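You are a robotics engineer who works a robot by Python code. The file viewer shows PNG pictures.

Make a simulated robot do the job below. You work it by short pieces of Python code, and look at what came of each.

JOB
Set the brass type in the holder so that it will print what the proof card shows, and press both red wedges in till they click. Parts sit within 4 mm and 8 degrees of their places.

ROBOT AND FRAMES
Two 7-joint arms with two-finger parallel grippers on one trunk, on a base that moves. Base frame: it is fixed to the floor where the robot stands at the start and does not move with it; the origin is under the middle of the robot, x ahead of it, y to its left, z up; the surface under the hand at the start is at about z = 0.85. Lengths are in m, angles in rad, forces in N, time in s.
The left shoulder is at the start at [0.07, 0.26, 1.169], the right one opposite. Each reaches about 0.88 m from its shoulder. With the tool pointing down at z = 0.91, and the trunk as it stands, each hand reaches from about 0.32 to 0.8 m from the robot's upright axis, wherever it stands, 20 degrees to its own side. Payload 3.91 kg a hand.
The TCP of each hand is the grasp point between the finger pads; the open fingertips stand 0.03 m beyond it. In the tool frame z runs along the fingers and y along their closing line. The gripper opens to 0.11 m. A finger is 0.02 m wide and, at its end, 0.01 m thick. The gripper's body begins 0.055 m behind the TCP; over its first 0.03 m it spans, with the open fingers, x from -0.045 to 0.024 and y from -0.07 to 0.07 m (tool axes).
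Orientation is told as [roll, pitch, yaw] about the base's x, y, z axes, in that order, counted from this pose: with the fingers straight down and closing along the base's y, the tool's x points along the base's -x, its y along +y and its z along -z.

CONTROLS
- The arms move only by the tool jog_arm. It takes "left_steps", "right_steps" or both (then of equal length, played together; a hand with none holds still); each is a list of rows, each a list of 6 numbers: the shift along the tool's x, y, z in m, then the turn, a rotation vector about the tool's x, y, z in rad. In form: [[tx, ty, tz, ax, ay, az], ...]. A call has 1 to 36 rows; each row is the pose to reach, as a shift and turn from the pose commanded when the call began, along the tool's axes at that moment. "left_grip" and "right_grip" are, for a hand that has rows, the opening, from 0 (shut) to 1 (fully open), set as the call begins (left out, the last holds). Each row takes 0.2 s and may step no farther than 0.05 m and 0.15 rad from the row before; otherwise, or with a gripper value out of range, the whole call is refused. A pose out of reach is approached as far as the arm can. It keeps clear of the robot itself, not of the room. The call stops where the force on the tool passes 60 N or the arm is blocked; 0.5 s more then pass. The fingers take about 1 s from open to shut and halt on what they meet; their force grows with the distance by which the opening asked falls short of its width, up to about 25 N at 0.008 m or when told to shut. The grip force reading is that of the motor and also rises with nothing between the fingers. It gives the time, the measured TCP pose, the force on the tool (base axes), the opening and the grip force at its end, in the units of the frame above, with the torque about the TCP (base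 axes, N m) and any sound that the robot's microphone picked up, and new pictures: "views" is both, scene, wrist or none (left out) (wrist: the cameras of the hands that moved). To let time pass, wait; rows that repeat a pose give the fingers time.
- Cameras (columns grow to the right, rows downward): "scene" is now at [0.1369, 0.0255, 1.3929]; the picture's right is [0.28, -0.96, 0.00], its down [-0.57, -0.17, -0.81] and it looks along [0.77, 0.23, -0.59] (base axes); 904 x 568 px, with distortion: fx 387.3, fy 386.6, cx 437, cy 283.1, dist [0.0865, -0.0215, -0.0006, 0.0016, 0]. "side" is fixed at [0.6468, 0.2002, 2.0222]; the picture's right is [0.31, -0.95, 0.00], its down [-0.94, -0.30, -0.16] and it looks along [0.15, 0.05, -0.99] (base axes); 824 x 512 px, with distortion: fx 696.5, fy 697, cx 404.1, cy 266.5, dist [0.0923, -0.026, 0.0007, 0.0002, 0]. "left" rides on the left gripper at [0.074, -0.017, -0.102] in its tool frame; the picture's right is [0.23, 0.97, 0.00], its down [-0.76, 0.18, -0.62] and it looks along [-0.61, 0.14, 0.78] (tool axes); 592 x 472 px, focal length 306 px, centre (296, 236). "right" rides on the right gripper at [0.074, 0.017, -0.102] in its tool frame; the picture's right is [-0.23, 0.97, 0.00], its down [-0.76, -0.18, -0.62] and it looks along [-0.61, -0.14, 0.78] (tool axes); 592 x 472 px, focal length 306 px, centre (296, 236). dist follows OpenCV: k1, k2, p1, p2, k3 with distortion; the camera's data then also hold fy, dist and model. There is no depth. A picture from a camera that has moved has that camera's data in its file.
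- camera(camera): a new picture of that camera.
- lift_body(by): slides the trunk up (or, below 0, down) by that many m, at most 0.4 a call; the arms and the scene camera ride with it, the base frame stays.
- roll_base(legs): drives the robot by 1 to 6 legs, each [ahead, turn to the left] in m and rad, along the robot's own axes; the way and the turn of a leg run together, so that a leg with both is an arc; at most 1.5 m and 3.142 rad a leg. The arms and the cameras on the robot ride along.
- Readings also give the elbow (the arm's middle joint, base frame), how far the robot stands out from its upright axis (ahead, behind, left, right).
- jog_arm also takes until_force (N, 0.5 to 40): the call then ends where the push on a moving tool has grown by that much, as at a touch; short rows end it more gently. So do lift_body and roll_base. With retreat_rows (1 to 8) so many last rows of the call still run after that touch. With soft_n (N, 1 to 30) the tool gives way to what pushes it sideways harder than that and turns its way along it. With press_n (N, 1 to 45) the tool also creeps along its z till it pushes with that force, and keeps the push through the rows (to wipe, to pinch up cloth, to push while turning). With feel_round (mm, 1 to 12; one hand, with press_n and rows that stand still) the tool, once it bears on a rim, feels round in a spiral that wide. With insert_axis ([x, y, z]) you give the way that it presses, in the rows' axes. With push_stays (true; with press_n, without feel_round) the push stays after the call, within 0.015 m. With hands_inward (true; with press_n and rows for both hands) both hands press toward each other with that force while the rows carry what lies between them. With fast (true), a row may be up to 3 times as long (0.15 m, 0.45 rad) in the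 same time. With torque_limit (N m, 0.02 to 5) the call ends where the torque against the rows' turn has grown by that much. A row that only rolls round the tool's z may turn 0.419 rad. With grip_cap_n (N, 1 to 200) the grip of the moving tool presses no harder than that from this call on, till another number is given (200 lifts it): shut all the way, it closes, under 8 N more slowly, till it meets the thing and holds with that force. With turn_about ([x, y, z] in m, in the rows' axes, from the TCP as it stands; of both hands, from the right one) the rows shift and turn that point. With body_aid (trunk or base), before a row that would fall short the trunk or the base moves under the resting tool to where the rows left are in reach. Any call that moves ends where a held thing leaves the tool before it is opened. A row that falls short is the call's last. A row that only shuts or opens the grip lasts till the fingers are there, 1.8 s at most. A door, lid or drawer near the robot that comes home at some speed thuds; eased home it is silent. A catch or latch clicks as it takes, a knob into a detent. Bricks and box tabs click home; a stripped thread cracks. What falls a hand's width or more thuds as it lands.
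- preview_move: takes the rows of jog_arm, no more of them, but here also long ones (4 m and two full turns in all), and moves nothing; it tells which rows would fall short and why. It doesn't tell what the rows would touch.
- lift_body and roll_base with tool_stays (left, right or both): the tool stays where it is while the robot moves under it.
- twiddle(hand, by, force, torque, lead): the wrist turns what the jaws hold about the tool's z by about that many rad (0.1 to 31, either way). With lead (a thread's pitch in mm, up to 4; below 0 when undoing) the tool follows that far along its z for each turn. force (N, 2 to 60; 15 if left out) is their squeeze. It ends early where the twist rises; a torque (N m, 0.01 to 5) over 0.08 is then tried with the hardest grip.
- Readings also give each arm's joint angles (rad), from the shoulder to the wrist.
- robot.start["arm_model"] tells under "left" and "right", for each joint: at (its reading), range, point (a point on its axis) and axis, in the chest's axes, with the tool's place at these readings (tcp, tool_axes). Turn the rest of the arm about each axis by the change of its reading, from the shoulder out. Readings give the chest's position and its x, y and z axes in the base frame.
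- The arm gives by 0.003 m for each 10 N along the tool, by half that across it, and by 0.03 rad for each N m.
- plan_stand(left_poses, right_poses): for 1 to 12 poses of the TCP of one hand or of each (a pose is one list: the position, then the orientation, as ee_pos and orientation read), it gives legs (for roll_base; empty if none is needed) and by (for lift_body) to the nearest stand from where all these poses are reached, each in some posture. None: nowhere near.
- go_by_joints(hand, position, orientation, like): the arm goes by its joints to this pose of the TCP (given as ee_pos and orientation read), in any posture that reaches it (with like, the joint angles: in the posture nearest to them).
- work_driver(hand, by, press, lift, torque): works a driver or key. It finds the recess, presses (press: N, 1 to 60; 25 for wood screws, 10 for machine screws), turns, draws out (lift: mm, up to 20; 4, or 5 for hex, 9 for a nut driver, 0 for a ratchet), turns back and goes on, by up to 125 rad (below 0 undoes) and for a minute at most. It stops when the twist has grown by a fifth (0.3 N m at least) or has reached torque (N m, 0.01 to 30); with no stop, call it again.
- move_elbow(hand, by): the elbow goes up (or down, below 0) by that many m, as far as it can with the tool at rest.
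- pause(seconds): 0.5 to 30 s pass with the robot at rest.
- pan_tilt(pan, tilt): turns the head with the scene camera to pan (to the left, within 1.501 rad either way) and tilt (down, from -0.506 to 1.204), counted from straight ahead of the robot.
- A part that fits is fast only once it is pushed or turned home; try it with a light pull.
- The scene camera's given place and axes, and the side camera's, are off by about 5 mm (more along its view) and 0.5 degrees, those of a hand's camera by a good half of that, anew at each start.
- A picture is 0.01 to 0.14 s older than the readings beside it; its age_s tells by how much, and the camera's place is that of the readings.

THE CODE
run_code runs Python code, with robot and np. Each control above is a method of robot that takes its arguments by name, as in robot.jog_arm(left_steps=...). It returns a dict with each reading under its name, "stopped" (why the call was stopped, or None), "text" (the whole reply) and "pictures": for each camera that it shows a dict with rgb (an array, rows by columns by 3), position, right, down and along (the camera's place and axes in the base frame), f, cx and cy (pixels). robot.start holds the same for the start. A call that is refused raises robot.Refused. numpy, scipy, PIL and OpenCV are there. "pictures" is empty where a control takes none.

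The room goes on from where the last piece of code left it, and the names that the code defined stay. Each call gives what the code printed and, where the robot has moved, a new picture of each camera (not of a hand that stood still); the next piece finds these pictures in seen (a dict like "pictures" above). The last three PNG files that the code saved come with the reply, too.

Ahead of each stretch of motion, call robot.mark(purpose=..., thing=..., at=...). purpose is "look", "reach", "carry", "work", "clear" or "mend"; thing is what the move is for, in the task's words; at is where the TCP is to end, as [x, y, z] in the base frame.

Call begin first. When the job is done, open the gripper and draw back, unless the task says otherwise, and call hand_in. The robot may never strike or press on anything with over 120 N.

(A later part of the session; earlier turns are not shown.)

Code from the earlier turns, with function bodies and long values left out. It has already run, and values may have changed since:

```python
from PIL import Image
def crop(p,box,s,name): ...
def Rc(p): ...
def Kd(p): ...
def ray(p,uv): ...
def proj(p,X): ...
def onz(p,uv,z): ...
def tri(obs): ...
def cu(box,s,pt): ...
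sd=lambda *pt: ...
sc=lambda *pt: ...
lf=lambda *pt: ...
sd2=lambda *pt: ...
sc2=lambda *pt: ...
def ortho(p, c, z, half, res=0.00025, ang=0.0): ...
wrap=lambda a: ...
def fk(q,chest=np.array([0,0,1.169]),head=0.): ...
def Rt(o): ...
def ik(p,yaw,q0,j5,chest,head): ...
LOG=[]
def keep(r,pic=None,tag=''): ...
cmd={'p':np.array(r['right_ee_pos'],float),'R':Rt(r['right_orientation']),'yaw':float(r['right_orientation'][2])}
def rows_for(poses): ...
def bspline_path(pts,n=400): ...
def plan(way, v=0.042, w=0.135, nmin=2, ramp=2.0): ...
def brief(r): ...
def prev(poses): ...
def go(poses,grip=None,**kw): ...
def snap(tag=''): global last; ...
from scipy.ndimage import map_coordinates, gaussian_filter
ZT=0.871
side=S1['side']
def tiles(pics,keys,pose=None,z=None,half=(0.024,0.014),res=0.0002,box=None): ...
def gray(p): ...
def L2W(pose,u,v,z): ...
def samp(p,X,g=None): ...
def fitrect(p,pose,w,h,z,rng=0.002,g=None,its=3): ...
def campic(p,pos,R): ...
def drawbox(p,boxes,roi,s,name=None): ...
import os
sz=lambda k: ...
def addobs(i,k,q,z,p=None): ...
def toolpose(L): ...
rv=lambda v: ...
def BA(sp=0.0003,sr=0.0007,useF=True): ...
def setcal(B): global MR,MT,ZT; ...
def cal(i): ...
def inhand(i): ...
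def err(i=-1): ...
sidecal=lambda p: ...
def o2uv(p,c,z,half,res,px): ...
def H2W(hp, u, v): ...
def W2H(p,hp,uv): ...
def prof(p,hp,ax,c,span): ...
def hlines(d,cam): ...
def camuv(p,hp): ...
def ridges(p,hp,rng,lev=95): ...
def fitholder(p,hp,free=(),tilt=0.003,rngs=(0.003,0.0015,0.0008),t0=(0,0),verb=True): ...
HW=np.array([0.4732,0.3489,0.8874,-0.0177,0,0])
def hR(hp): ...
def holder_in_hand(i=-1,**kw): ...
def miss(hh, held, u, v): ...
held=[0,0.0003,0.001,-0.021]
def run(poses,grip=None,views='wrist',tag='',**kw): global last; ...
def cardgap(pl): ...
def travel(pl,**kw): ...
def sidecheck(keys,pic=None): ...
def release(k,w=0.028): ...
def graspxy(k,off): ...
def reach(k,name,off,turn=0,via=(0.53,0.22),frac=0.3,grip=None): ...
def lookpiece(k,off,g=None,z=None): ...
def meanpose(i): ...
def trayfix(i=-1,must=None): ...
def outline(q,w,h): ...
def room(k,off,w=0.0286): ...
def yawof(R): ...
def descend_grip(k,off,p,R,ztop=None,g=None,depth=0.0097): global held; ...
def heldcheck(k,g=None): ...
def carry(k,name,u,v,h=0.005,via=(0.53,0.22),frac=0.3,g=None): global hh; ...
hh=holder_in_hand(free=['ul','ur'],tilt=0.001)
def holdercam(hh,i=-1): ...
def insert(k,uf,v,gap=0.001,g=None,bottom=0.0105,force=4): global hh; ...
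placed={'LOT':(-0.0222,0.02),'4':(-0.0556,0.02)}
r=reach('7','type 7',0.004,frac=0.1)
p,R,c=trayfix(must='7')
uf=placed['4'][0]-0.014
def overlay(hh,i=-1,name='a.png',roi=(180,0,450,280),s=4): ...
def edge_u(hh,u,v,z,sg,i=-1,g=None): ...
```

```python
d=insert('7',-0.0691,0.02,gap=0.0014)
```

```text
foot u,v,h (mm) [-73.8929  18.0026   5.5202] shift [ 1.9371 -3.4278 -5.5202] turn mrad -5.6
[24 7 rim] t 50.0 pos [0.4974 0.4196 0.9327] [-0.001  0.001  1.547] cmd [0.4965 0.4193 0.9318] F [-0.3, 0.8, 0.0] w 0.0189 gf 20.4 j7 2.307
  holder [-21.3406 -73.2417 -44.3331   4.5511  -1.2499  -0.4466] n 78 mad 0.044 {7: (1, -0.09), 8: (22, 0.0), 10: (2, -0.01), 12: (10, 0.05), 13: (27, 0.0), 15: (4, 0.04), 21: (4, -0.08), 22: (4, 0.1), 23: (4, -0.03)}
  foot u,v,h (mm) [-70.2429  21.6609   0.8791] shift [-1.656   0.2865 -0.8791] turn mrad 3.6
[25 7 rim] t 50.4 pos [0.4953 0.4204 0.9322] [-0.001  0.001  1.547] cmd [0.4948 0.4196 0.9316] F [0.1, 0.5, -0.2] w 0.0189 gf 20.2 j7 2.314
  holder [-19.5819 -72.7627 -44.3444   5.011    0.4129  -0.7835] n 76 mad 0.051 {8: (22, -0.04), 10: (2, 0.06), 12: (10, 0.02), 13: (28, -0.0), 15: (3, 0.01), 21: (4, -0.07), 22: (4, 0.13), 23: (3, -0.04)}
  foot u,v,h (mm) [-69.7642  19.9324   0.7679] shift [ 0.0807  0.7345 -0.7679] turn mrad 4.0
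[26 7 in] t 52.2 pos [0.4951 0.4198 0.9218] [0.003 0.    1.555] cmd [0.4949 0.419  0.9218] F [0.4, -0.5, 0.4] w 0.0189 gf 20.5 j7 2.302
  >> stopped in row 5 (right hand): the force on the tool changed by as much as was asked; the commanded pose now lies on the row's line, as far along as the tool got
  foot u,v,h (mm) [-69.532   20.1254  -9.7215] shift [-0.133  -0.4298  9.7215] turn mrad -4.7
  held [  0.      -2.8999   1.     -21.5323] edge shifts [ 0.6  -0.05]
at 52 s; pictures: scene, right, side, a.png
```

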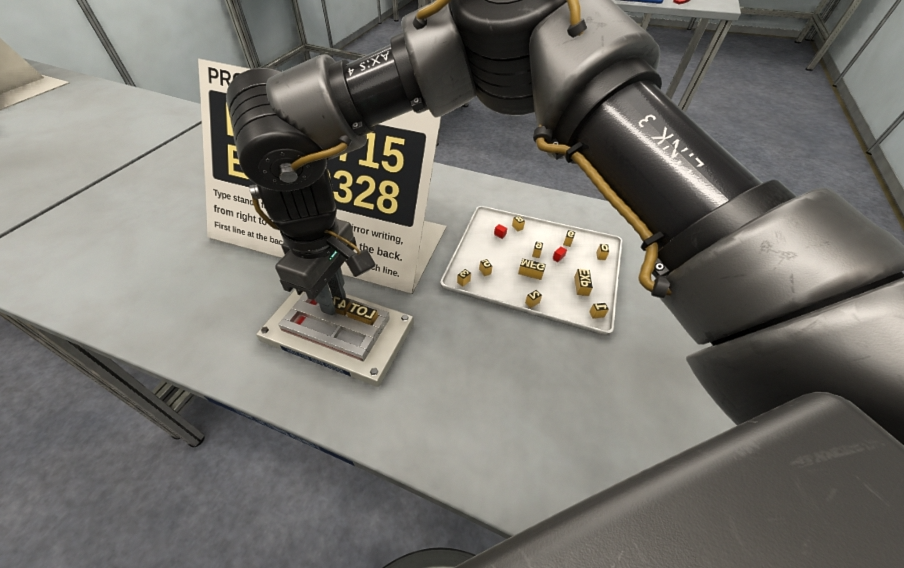

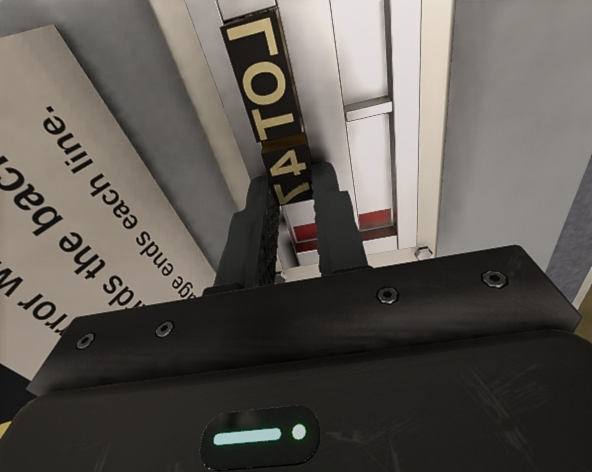

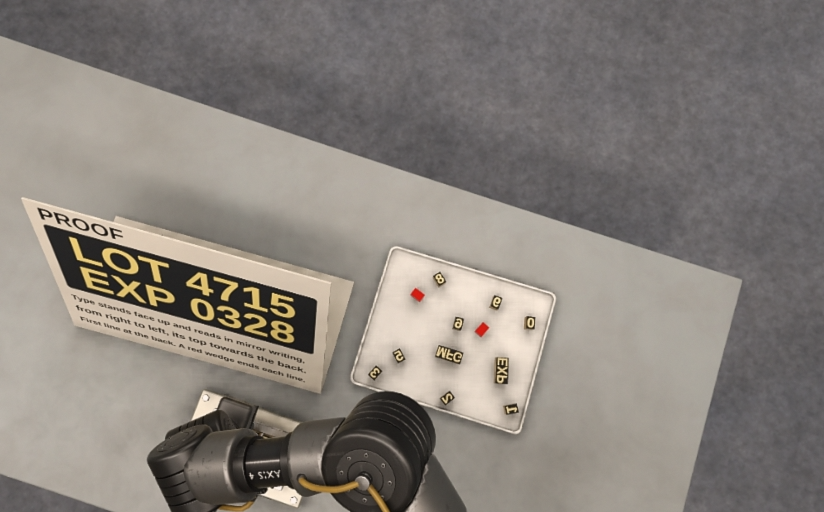

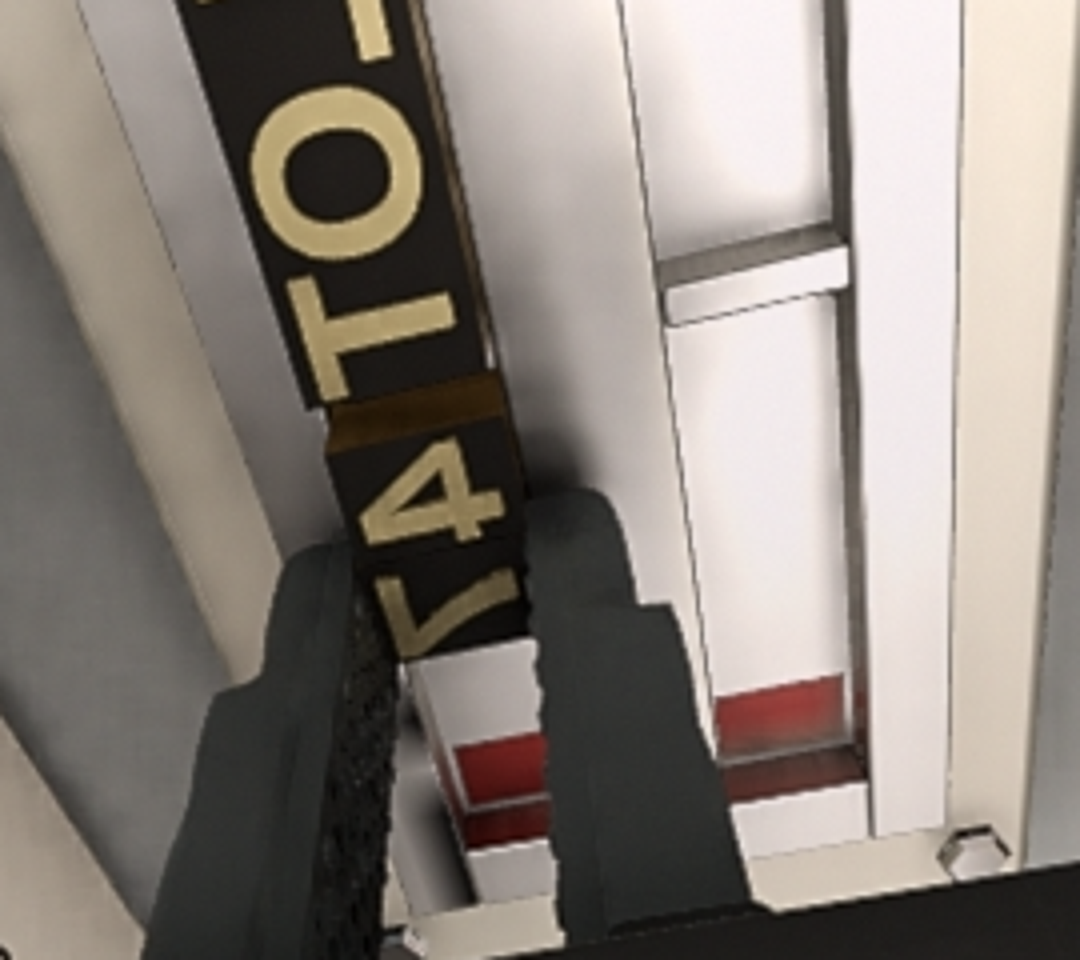

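```python
placed['7']=(-0.0693,0.02)
def footcmd(): return cmd['p']+rv([0,0,cmd['yaw']-np.pi/2])@np.array([held[0],held[1],held[3]-0.022])
SOFF=np.array([-0.00033,0.0017])
def insert(k,uf,v,gap=0.001,g=None,bottom=0.011,force=4):
    global hh,SOFF
    hh=holder_in_hand(tilt=0.0015,verb=False);d,dy=miss(hh,held,uf-gap,v)
    tg=H2W(HW,uf-gap,v);ds=tg[:2]-SOFF-footcmd()[:2];w=np.array([.85,.5]);d[:2]=w*ds+(1-w)*d[:2];dy*=.5
    for n in range(2):
        r=run([(cmd['p']+d+[0,0,0.0011-0.0004*n],cmd['yaw']+dy)],tag=k+' rim');assert not r['stopped']
        hh=holder_in_hand(tilt=0.0015);d,dy=miss(hh,held,uf-gap,v);o=tg-d-footcmd();print('  offset',o*1e3);dy*=.5
        if abs(d[0])<0.0005 and abs(d[1])<0.00045+gap*.7: break
    else: raise Exception('not lined up')
    SOFF=.5*SOFF+.5*o[:2]
    t=cmd['p']+d;y=cmd['yaw']+dy;s=hR(HW)@np.array([0,-gap,0])
    r=run([(t+[0,0,-a]+s*b,y) for a,b in ((0,0),(0.003,0),(0.006,.6),(0.008,1),(bottom,1))],until_force=force,tag=k+' in')
    hh=holder_in_hand(tilt=0.0015,verb=False);d,dy=miss(hh,held,uf,v)
    crop(LOG[-1]['pic'],(180,40,450,280),4,'a.png');return d
def heldcheck(k,g=None):
    p=inhand(-1);w=sz(k)[0];d=np.arange(-.002,.002,.00005);E=[]
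    for sg in (1,-1):
        N,T=np.meshgrid(sg*(w/2+d),np.linspace(-.004,.009,40))
        I=samp(p,L2W(held[:3],N,T,held[3]),None if g is None else g(p)).mean(0);E.append(d[np.gradient(gaussian_filter(I,5,mode='nearest')).argmax()])
    print('  held',np.array(held)*1e3,'edge shifts',np.array(E)*1e3)
    s=-(E[0]-E[1])/2
    if abs(E[0]+E[1])<0.0006 and abs(s)<0.0007: held[1]+=s*.3;held[3]+=s*.7/.57
    return E
assert sidecheck(['1'])
release('type 7',0.027)
r=reach('1','type 1',0.004,frac=0.15,via=(0.53,0.23))
p,R,c=trayfix(must='1')
q,W,H=lookpiece('1',0.004,z=ZT-p[2])
Image.fromarray(np.vstack([np.hstack([ortho(cc,(0.665,0.025),z,(0.035,0.04),0.0002) for cc in (sidecal(side),cal(3),c)]) for z in (0.858,0.864)])).save('b.png')
```

```text
side 1 [-0.1 -0.1  0.3] 14.6 20.5
[27 release] t 52.7 pos [0.4952 0.42   0.9215] [0.003 0.    1.555] cmd [0.4949 0.419  0.9218] F [0.1, -0.6, 0.4] w 0.0272 gf 0.0 j7 2.3
card gap 0.077
14 rows: every row is in reach
[28 1 hover] t 56.0 pos [0.6629 0.029  0.9132] [ 0.001 -0.001  0.507] cmd [0.6623 0.0305 0.914 ] F [0.3, -0.5, 0.1] w 0.0272 gf 0.0 j7 2.845
  tray fix ['1', '2'] res [ 0.  0. -0. -0.] true-cmd [-0.35 -0.21 -1.38] [ 0.9 -1.5  0.2]
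  piece in hand [ 0.   -3.65 -0.25] W,H 13.8 19.8 z -0.0369
at 56 s; pictures: scene, right, side, a.png, b.png
```

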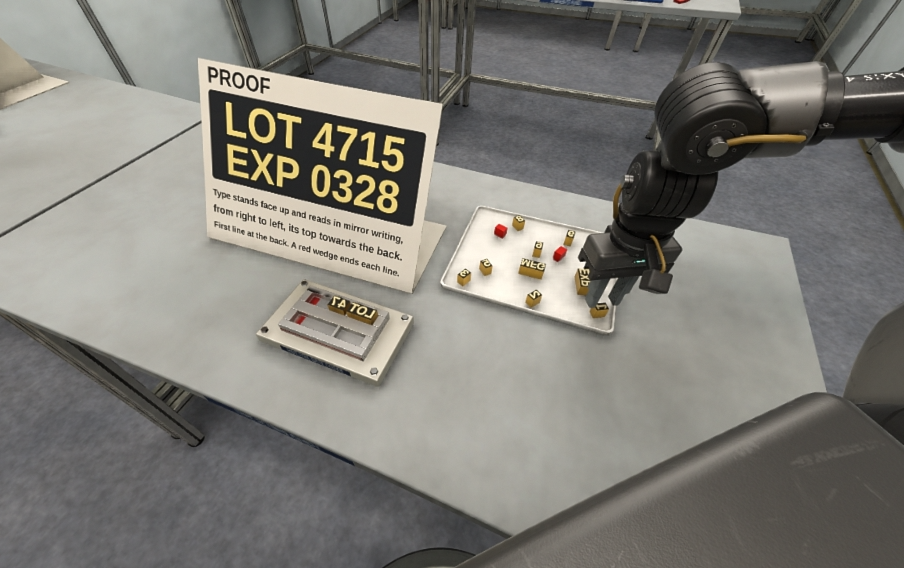

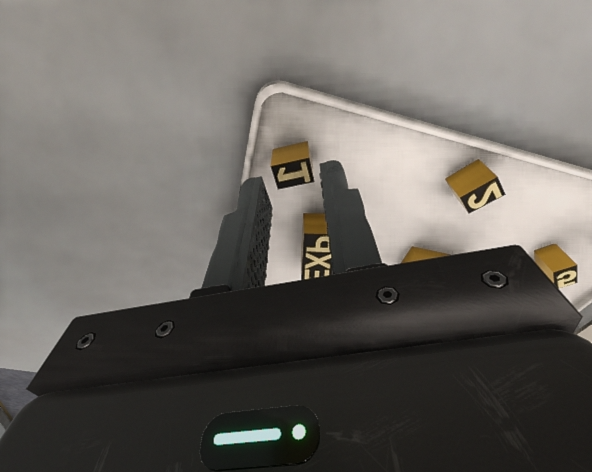

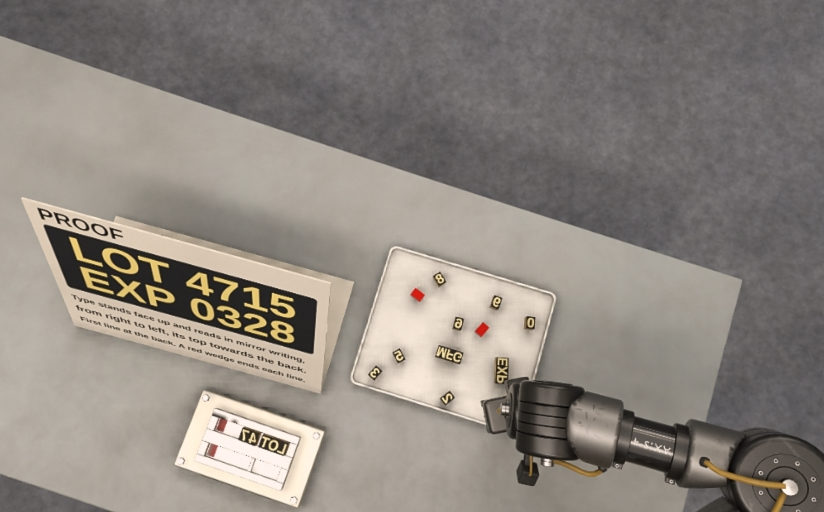

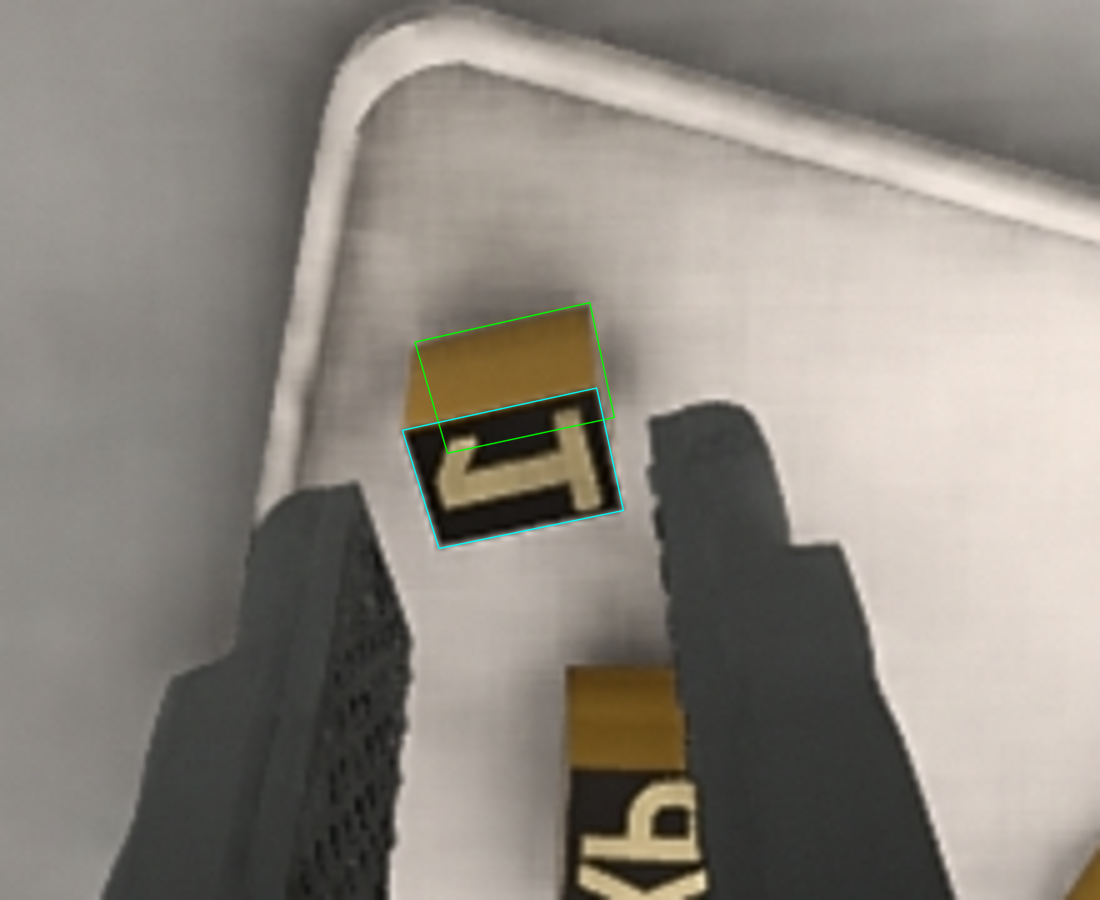

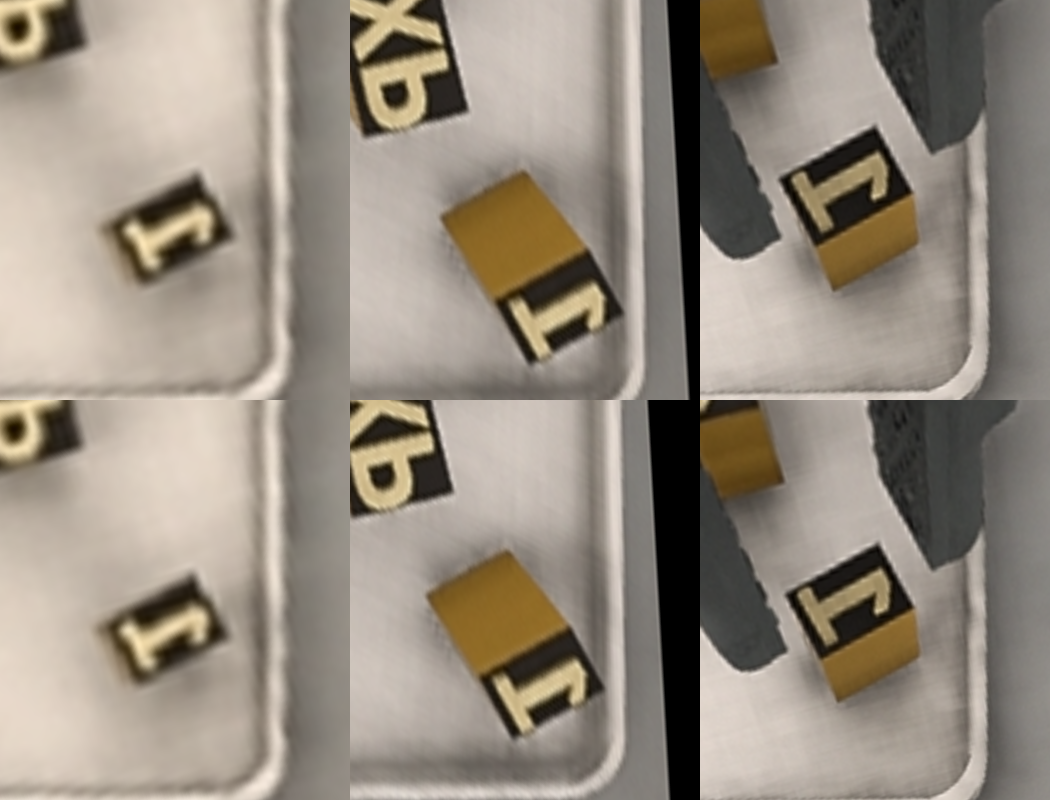

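```python
OFFS=np.array([-0.0004,0.0022,-0.0005])
descend_grip('1',0.0043,p,R)
uf=placed['7'][0]-0.014
d,dy=carry('1','type 1',uf-0.0033,0.02,h=0.004,frac=0.15,via=(0.53,0.23))
print('7 left edge',edge_u(hh,placed['7'][0]-0.007,0.02,0.013,-1));overlay(hh)
```

```text
[29 1 pre] t 57.0 pos [0.6624 0.0303 0.8964] [-0.001 -0.003  0.509] cmd [0.6629 0.0309 0.8974] F [0.4, 0.2, 0.2] w 0.0272 gf 0.1 j7 2.833
  tray fix ['1', '2'] res [ 0. -0.  0.  0.] true-cmd [-0.76 -0.2  -0.96] [ 1.3 -2.8  1.3]
  piece in hand [ 0.2  -4.03 -0.15] W,H 13.75 19.9 z -0.0207
[30 1 grip] t 57.5 pos [0.6625 0.0304 0.8965] [-0.001 -0.003  0.509] cmd [0.6629 0.0309 0.8974] F [-0.3, -0.8, 0.4] w 0.0192 gf 19.7 j7 2.833
  held [  0.      -4.0259   1.     -20.7097] edge shifts [-0.05 -0.15]
card gap 0.078
17 rows: every row is in reach
[31 1 over] t 61.4 pos [0.497  0.4373 0.9343] [0.    0.003 1.551] cmd [0.4952 0.437  0.9347] F [1.5, 0.3, -1.5] w 0.0191 gf 20.4 j7 2.271
  held [  0.      -4.0409   1.     -20.7712] edge shifts [-0.05 -0.05]
  holder [-19.8733 -90.7634 -46.9419   2.2217   2.0109  -0.6318] n 78 mad 0.051 {7: (2, -0.07), 8: (19, -0.0), 10: (2, -0.01), 12: (10, -0.01), 13: (24, 0.04), 15: (7, 0.03), 19: (2, -0.12), 21: (4, -0.05), 22: (4, 0.1), 23: (4, -0.1)}
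  foot u,v,h (mm) [-86.6863  20.0685   3.9838] shift [-0.07   -0.0851 -3.9838] turn mrad 1.2
7 left edge -0.07625
at 61 s; pictures: scene, right, side, a.png
```

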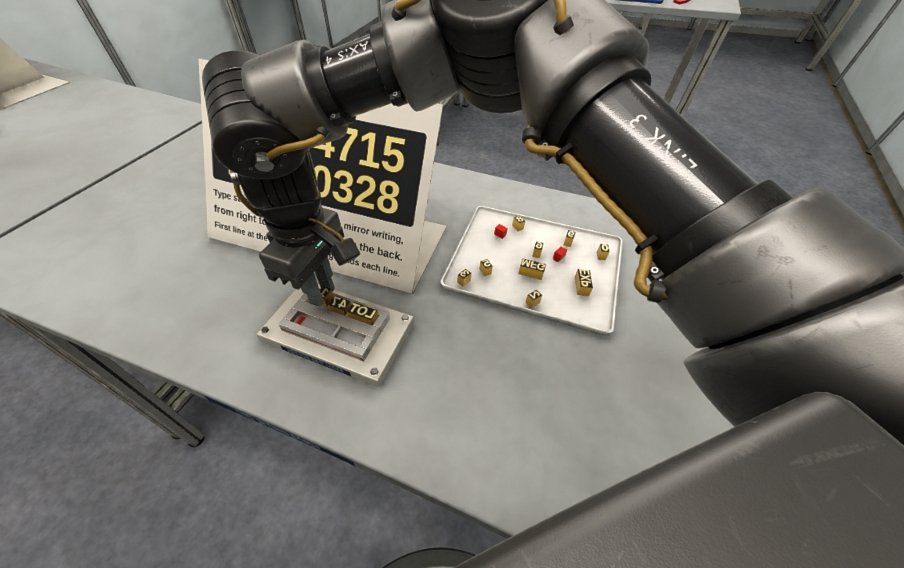

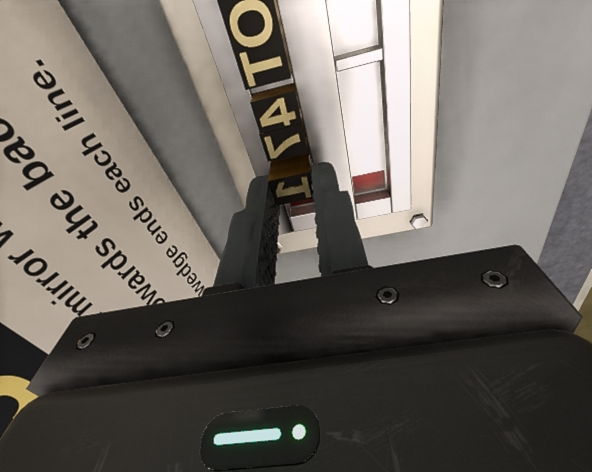

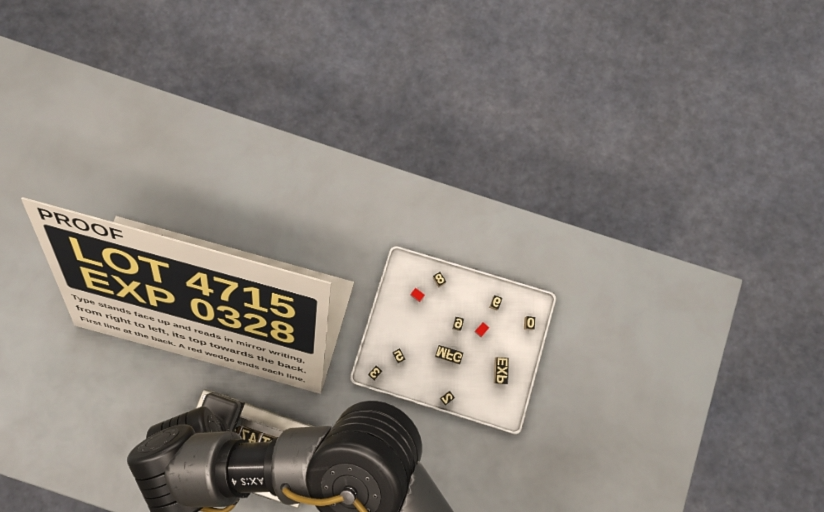

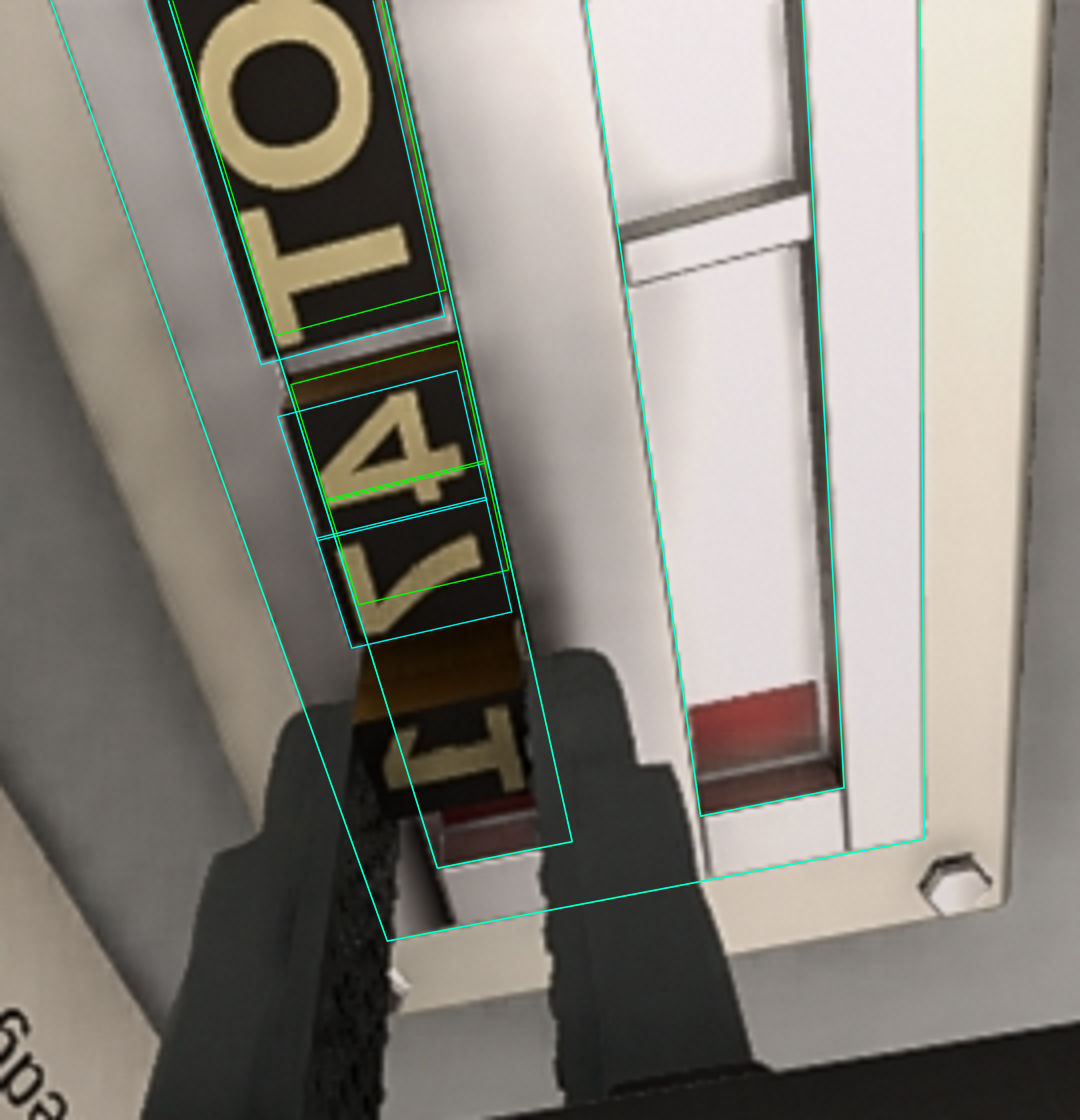

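```python
d=insert('1',-0.0833,0.02,gap=0.0013)
assert d[2]>0.0085 and abs(d[1])<0.001
placed['1']=(-0.0833,0.02);placed['4']=(-0.0552,0.02)
os.replace('a.png','b.png')
assert sidecheck(['5'])
release('type 1',0.027)
r=reach('5','type 5',0.0043,frac=0.4,via=(0.53,0.225))
p,R,c=trayfix(must='5')
q,W,H=lookpiece('5',0.0043,z=ZT-p[2])
```

```text
foot u,v,h (mm) [-86.6867  20.0674   4.0226] shift [-0.1043 -2.0852 -4.0226] turn mrad 1.3
[32 1 rim] t 62.0 pos [0.4962 0.4359 0.9296] [0.    0.005 1.551] cmd [0.4951 0.4352 0.9317] F [0.0, -1.0, -0.1] w 0.0191 gf 19.8 j7 2.274
  holder [-19.4067 -88.723  -43.4336   4.0314   3.8472   0.7841] n 74 mad 0.056 {7: (1, 0.02), 8: (20, 0.0), 10: (2, 0.12), 12: (10, -0.01), 13: (25, -0.03), 15: (5, 0.08), 21: (4, -0.1), 22: (4, 0.1), 23: (3, -0.08)}
  foot u,v,h (mm) [-84.6051  19.7476   0.3519] shift [ 0.2523 -0.0096 -0.3519] turn mrad 3.0
  offset [-0.5851  2.0024 -1.2255]
[33 1 in] t 63.8 pos [0.4959 0.4347 0.9215] [-0.003  0.003  1.56 ] cmd [0.4953 0.4339 0.9216] F [-0.1, 0.4, 0.7] w 0.0191 gf 21.0 j7 2.265
  >> stopped in row 5 (right hand): the force on the tool changed by as much as was asked; the commanded pose now lies on the row's line, as far along as the tool got
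  foot u,v,h (mm) [-83.5734  19.9785  -9.528 ] shift [ 0.0167 -0.2738  9.528 ] turn mrad -7.3
  side 5 [-0.1 -0.   0. ] 14.5 20.4
[34 release] t 64.6 pos [0.4963 0.4343 0.9211] [-0.003  0.003  1.56 ] cmd [0.4953 0.4339 0.9216] F [-0.6, -0.2, 0.2] w 0.0272 gf 0.1 j7 2.265
card gap 0.045
12 rows: every row is in reach
[35 5 hover] t 67.5 pos [0.6832 0.2293 0.9122] [-0.001  0.002  2.368] cmd [0.6811 0.2289 0.914 ] F [-0.6, 0.2, 0.0] w 0.0272 gf 0.1 j7 1.089
  tray fix ['5'] res [-0. -0.] true-cmd [ 2.05  0.84 -1.83] [-1.2 -0.2  0.5]
  piece in hand [-2.   -3.37 -0.1 ] W,H 13.8 19.8 z -0.0364
at 68 s; pictures: scene, right, side, b.png, a.png
```

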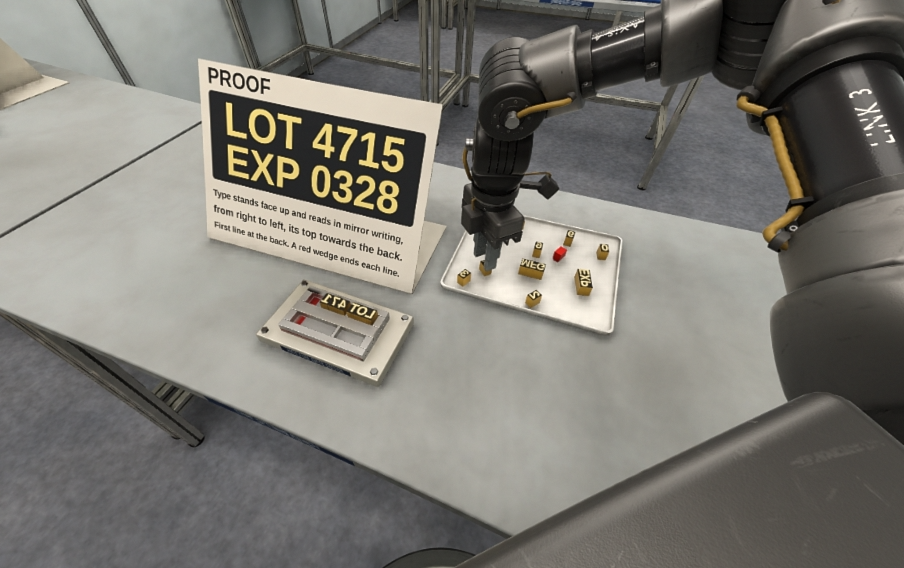

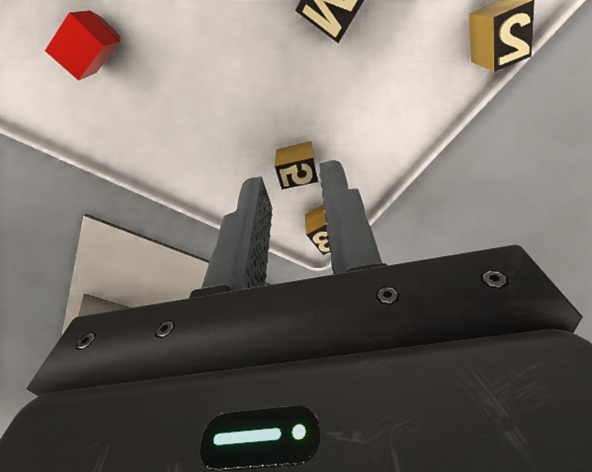

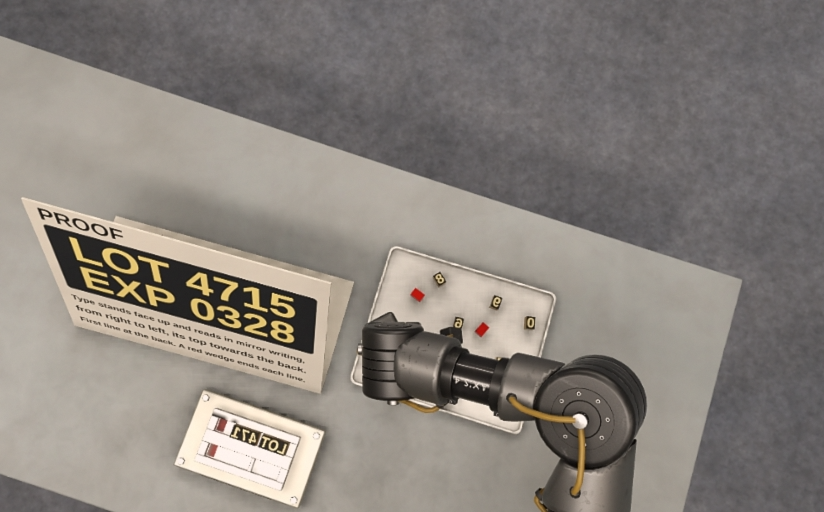

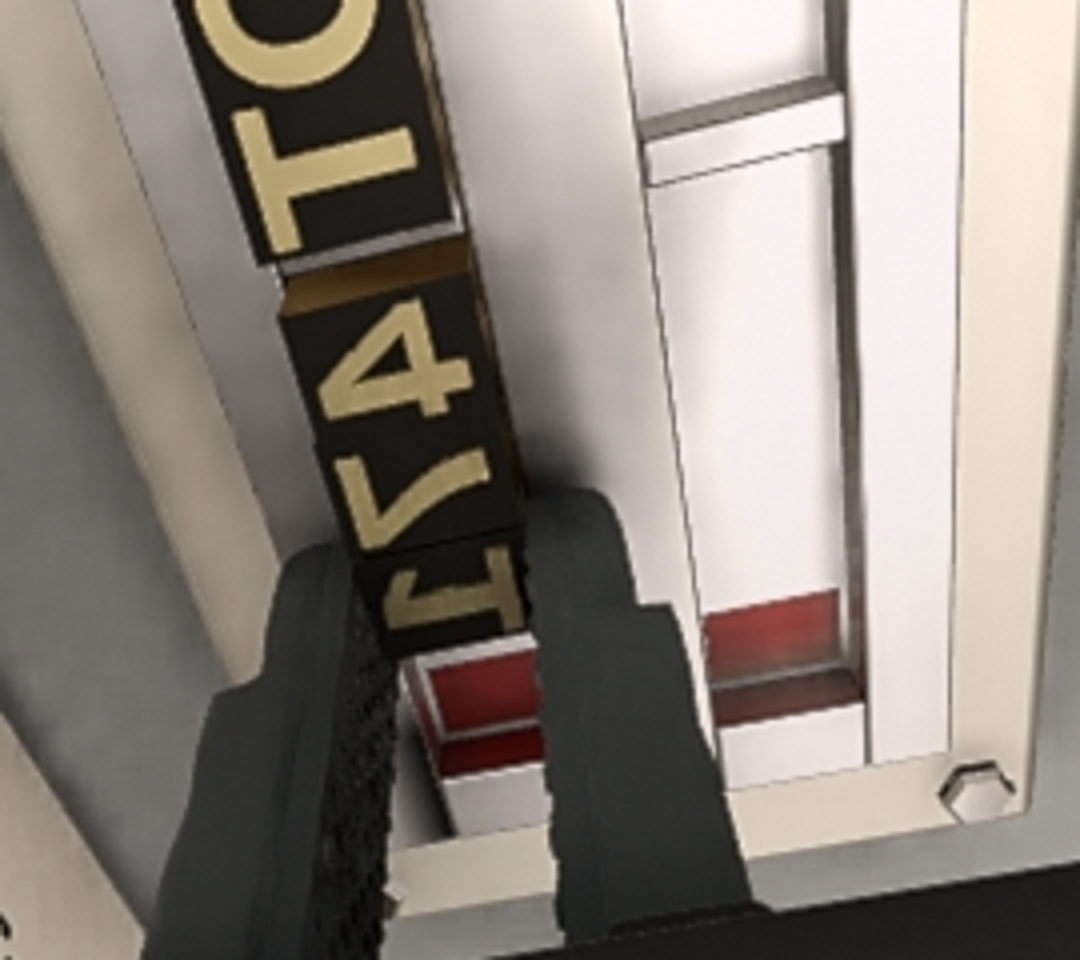

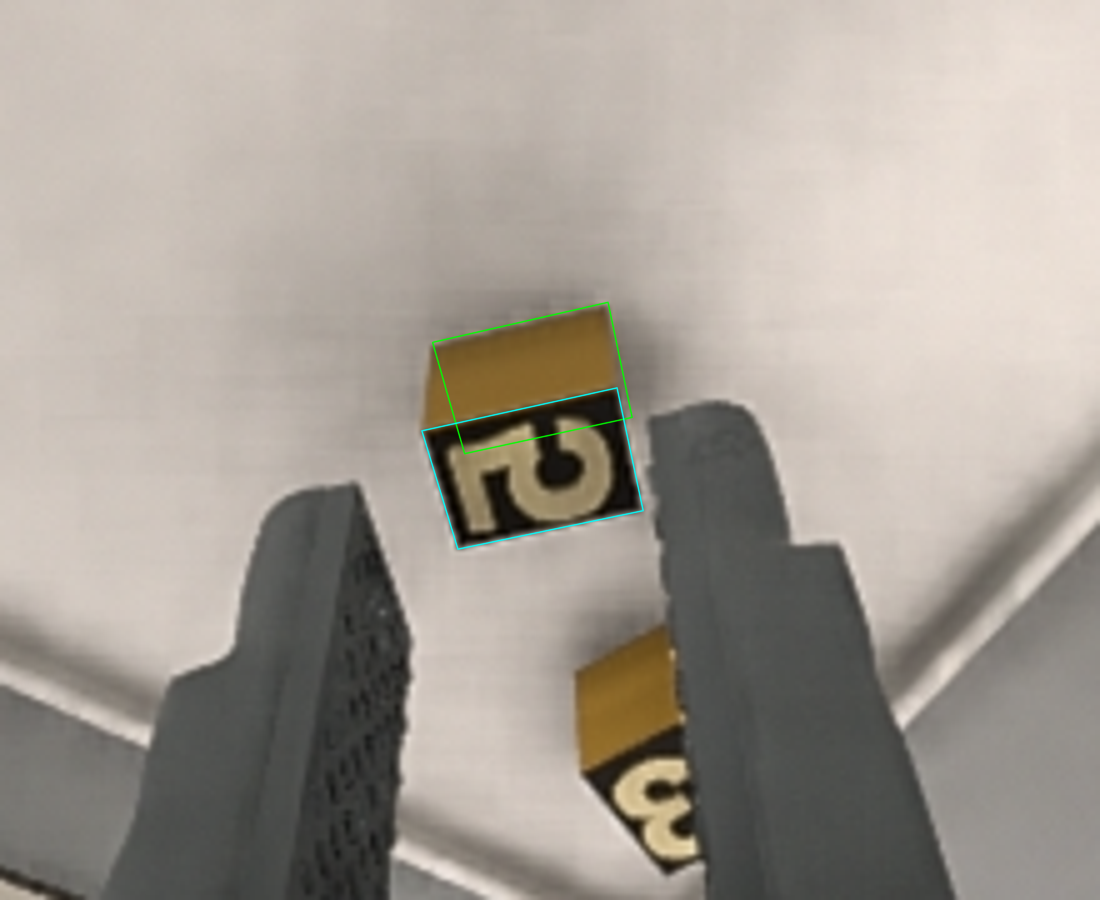

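```python
def blend(p,a=0.3):
    q=p.copy();q[:2]=(1-a)*p[:2]+a*cmd['p'][:2];return q
descend_grip('5',0.0043,blend(p),R)
uf=placed['1'][0]-0.014
d,dy=carry('5','type 5',uf-0.0033,0.02,h=0.004,frac=0.4,via=(0.53,0.225))
print('1 left edge',edge_u(hh,placed['1'][0]-0.007,0.02,0.013,-1));overlay(hh)
```

```text
[36 5 pre] t 68.5 pos [0.681  0.2291 0.8969] [-0.001  0.002  2.368] cmd [0.6796 0.2283 0.8979] F [0.2, 0.8, 1.3] w 0.0272 gf 0.1 j7 1.093
  tray fix ['5', '3'] res [-0.1 -0.   0.1  0. ] true-cmd [ 1.38  0.38 -1.15] [-0.9 -1.5  0.3]
  piece in hand [ 0.18 -4.12  0.1 ] W,H 13.9 19.85 z -0.021
[37 5 grip] t 69.2 pos [0.6811 0.2292 0.8968] [-0.001  0.002  2.368] cmd [0.6796 0.2283 0.8979] F [-0.3, 0.6, -0.3] w 0.0192 gf 20.0 j7 1.093
  held [  0.      -4.125    1.     -20.9863] edge shifts [-0.3   0.15]
card gap 0.046
14 rows: every row is in reach
[38 5 over] t 72.4 pos [0.4966 0.4493 0.9332] [0.003 0.002 1.556] cmd [0.4954 0.451  0.9346] F [0.8, -0.4, -1.3] w 0.0192 gf 19.9 j7 2.21
  held [  0.      -4.0575   1.     -20.71  ] edge shifts [-0.05 -0.05]
  holder [ -19.7216 -103.0979  -45.8505   -4.6799    0.2633   -2.0069] n 69 mad 0.013 {7: (1, -0.06), 8: (16, 0.0), 10: (2, 0.05), 12: (10, 0.01), 13: (21, 0.0), 15: (7, 0.02), 21: (4, -0.08), 22: (4, 0.1), 23: (4, -0.16)}
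  foot u,v,h (mm) [-99.1325  19.2641   3.0748] shift [ 0.7618  1.4543 -3.0748] turn mrad -5.7
1 left edge -0.09135
at 72 s; pictures: scene, right, side, a.png
```

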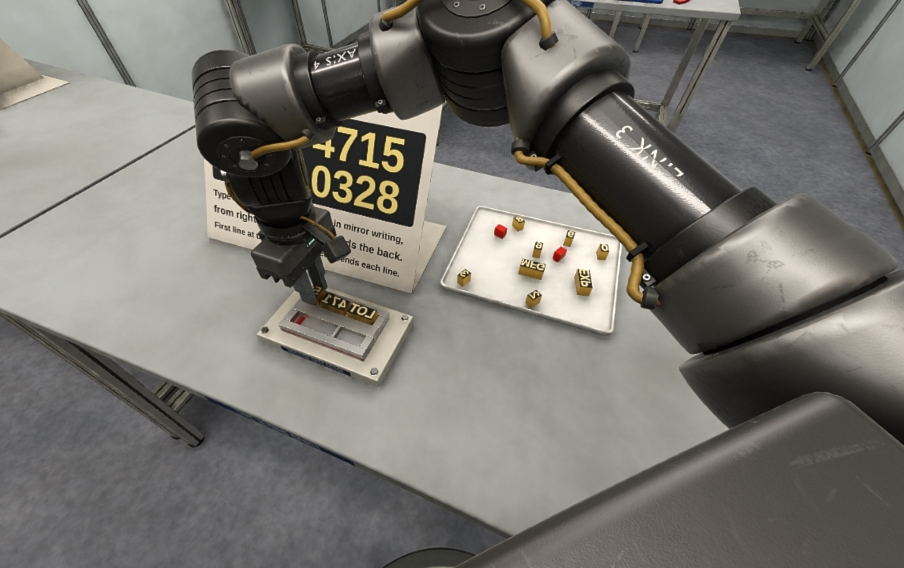

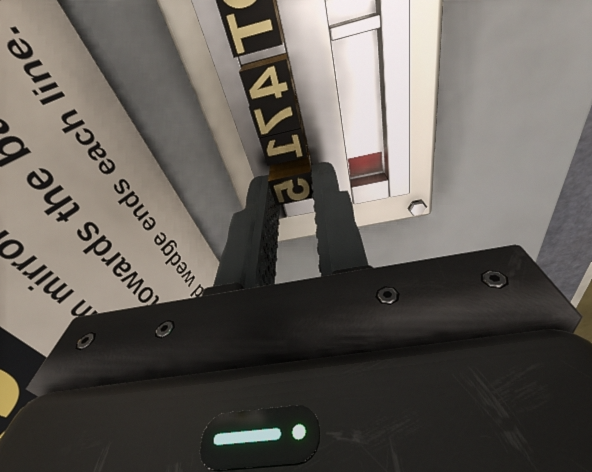

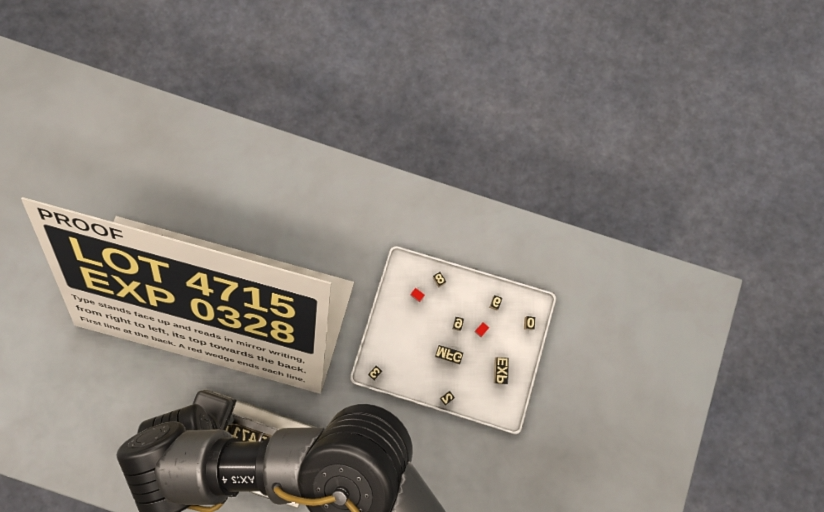

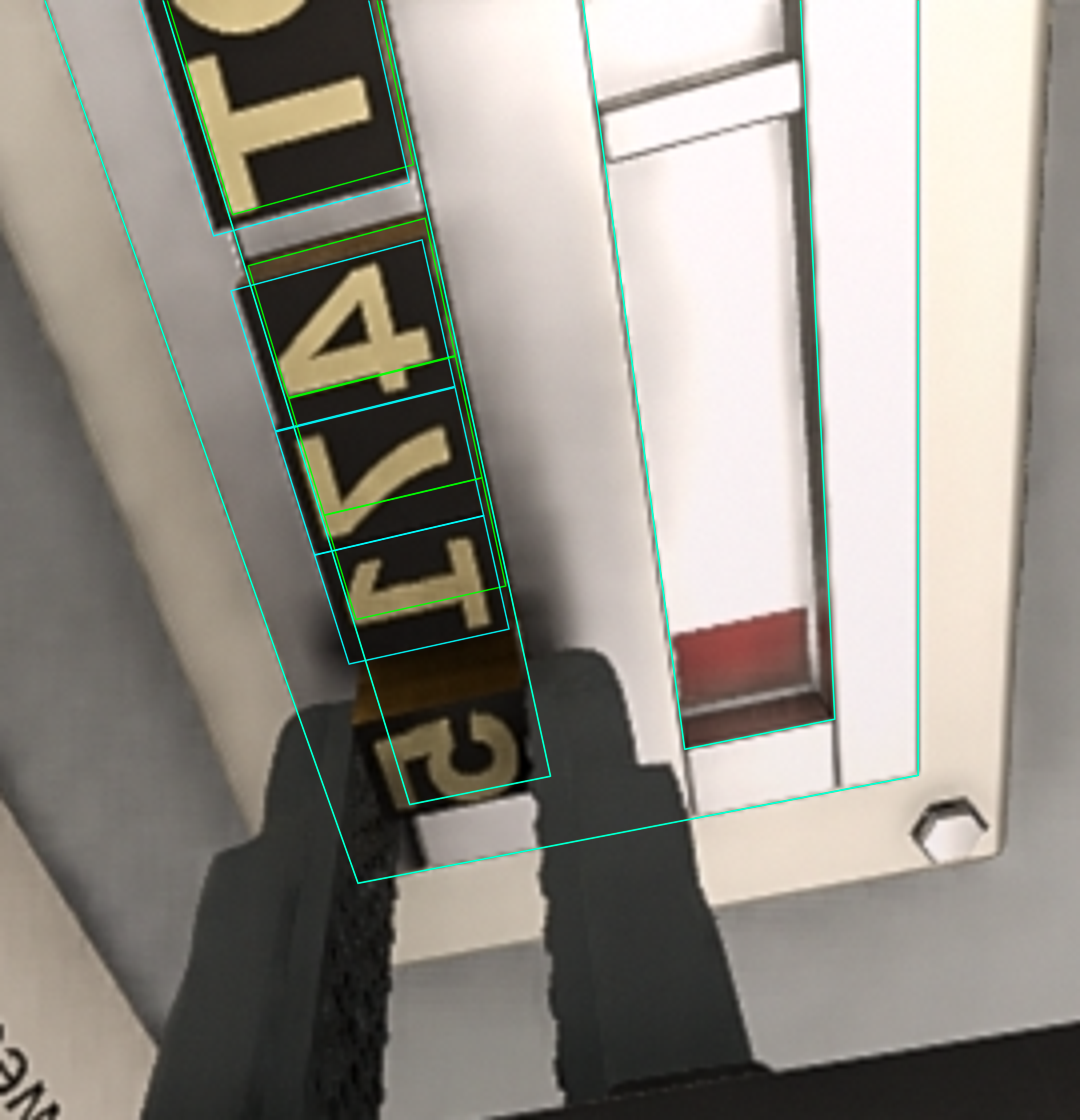

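```python
d=insert('5',-0.0972,0.02,gap=0.0015)
assert d[2]>0.0085 and abs(d[1])<0.001
placed['5']=(-0.0973,0.02)
os.replace('a.png','b.png')
assert sidecheck(['EXP'])
release('type 5',0.027)
r=reach('EXP','EXP type',0.0,frac=0.35,via=(0.53,0.225))
p,R,c=trayfix(must='EXP')
q,W,H=lookpiece('EXP',0.0,z=ZT-p[2])
```

```text
foot u,v,h (mm) [-99.1545  19.258    3.0766] shift [ 0.7338 -0.4675 -3.0766] turn mrad -5.7
[39 5 rim] t 72.9 pos [0.4953 0.4502 0.9322] [0.002 0.002 1.548] cmd [0.4956 0.45   0.9326] F [0.2, 0.2, -0.8] w 0.0192 gf 20.5 j7 2.218
  holder [ -18.5437 -102.607   -44.3855    3.813     2.1758   -2.8134] n 72 mad 0.071 {5: (1, 0.27), 7: (1, -0.05), 8: (17, -0.03), 10: (2, 0.05), 12: (9, 0.02), 13: (21, 0.02), 15: (8, 0.06), 19: (2, -0.36), 21: (4, -0.07), 22: (4, 0.08), 23: (3, -0.15)}
  foot u,v,h (mm) [-98.4814  18.9237   1.4088] shift [ 1.08    0.1995 -1.4088] turn mrad 2.8
  offset [-1.6325  1.1098 -1.1146]
[40 5 rim] t 73.5 pos [0.4965 0.4501 0.9313] [0.002 0.002 1.548] cmd [0.4967 0.4502 0.9319] F [-0.1, -0.1, -0.5] w 0.0192 gf 20.0 j7 2.215
  holder [ -20.2265 -103.2835  -43.6179    3.7231    0.0413   -2.1486] n 70 mad 0.026 {7: (2, -0.08), 8: (16, 0.01), 10: (2, 0.12), 12: (9, 0.01), 13: (21, 0.0), 15: (7, 0.05), 19: (1, -0.78), 21: (4, -0.07), 22: (4, 0.06), 23: (4, -0.13)}
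  foot u,v,h (mm) [-99.1501  20.5977   0.8603] shift [-0.6056 -0.4394 -0.8603] turn mrad 2.7
  offset [-1.0326  1.5493 -0.9543]
Traceback (most recent call last):
  File "code40", line 2, in <module>
    d=insert('5',-0.0972,0.02,gap=0.0015)
  File "code36", line 13, in insert
    else: raise Exception('not lined up')
          ^^^^^^^^^^^^^^^^^^^^^^^^^^^^^^^
Exception: not lined up
at 74 s; pictures: scene, side
```

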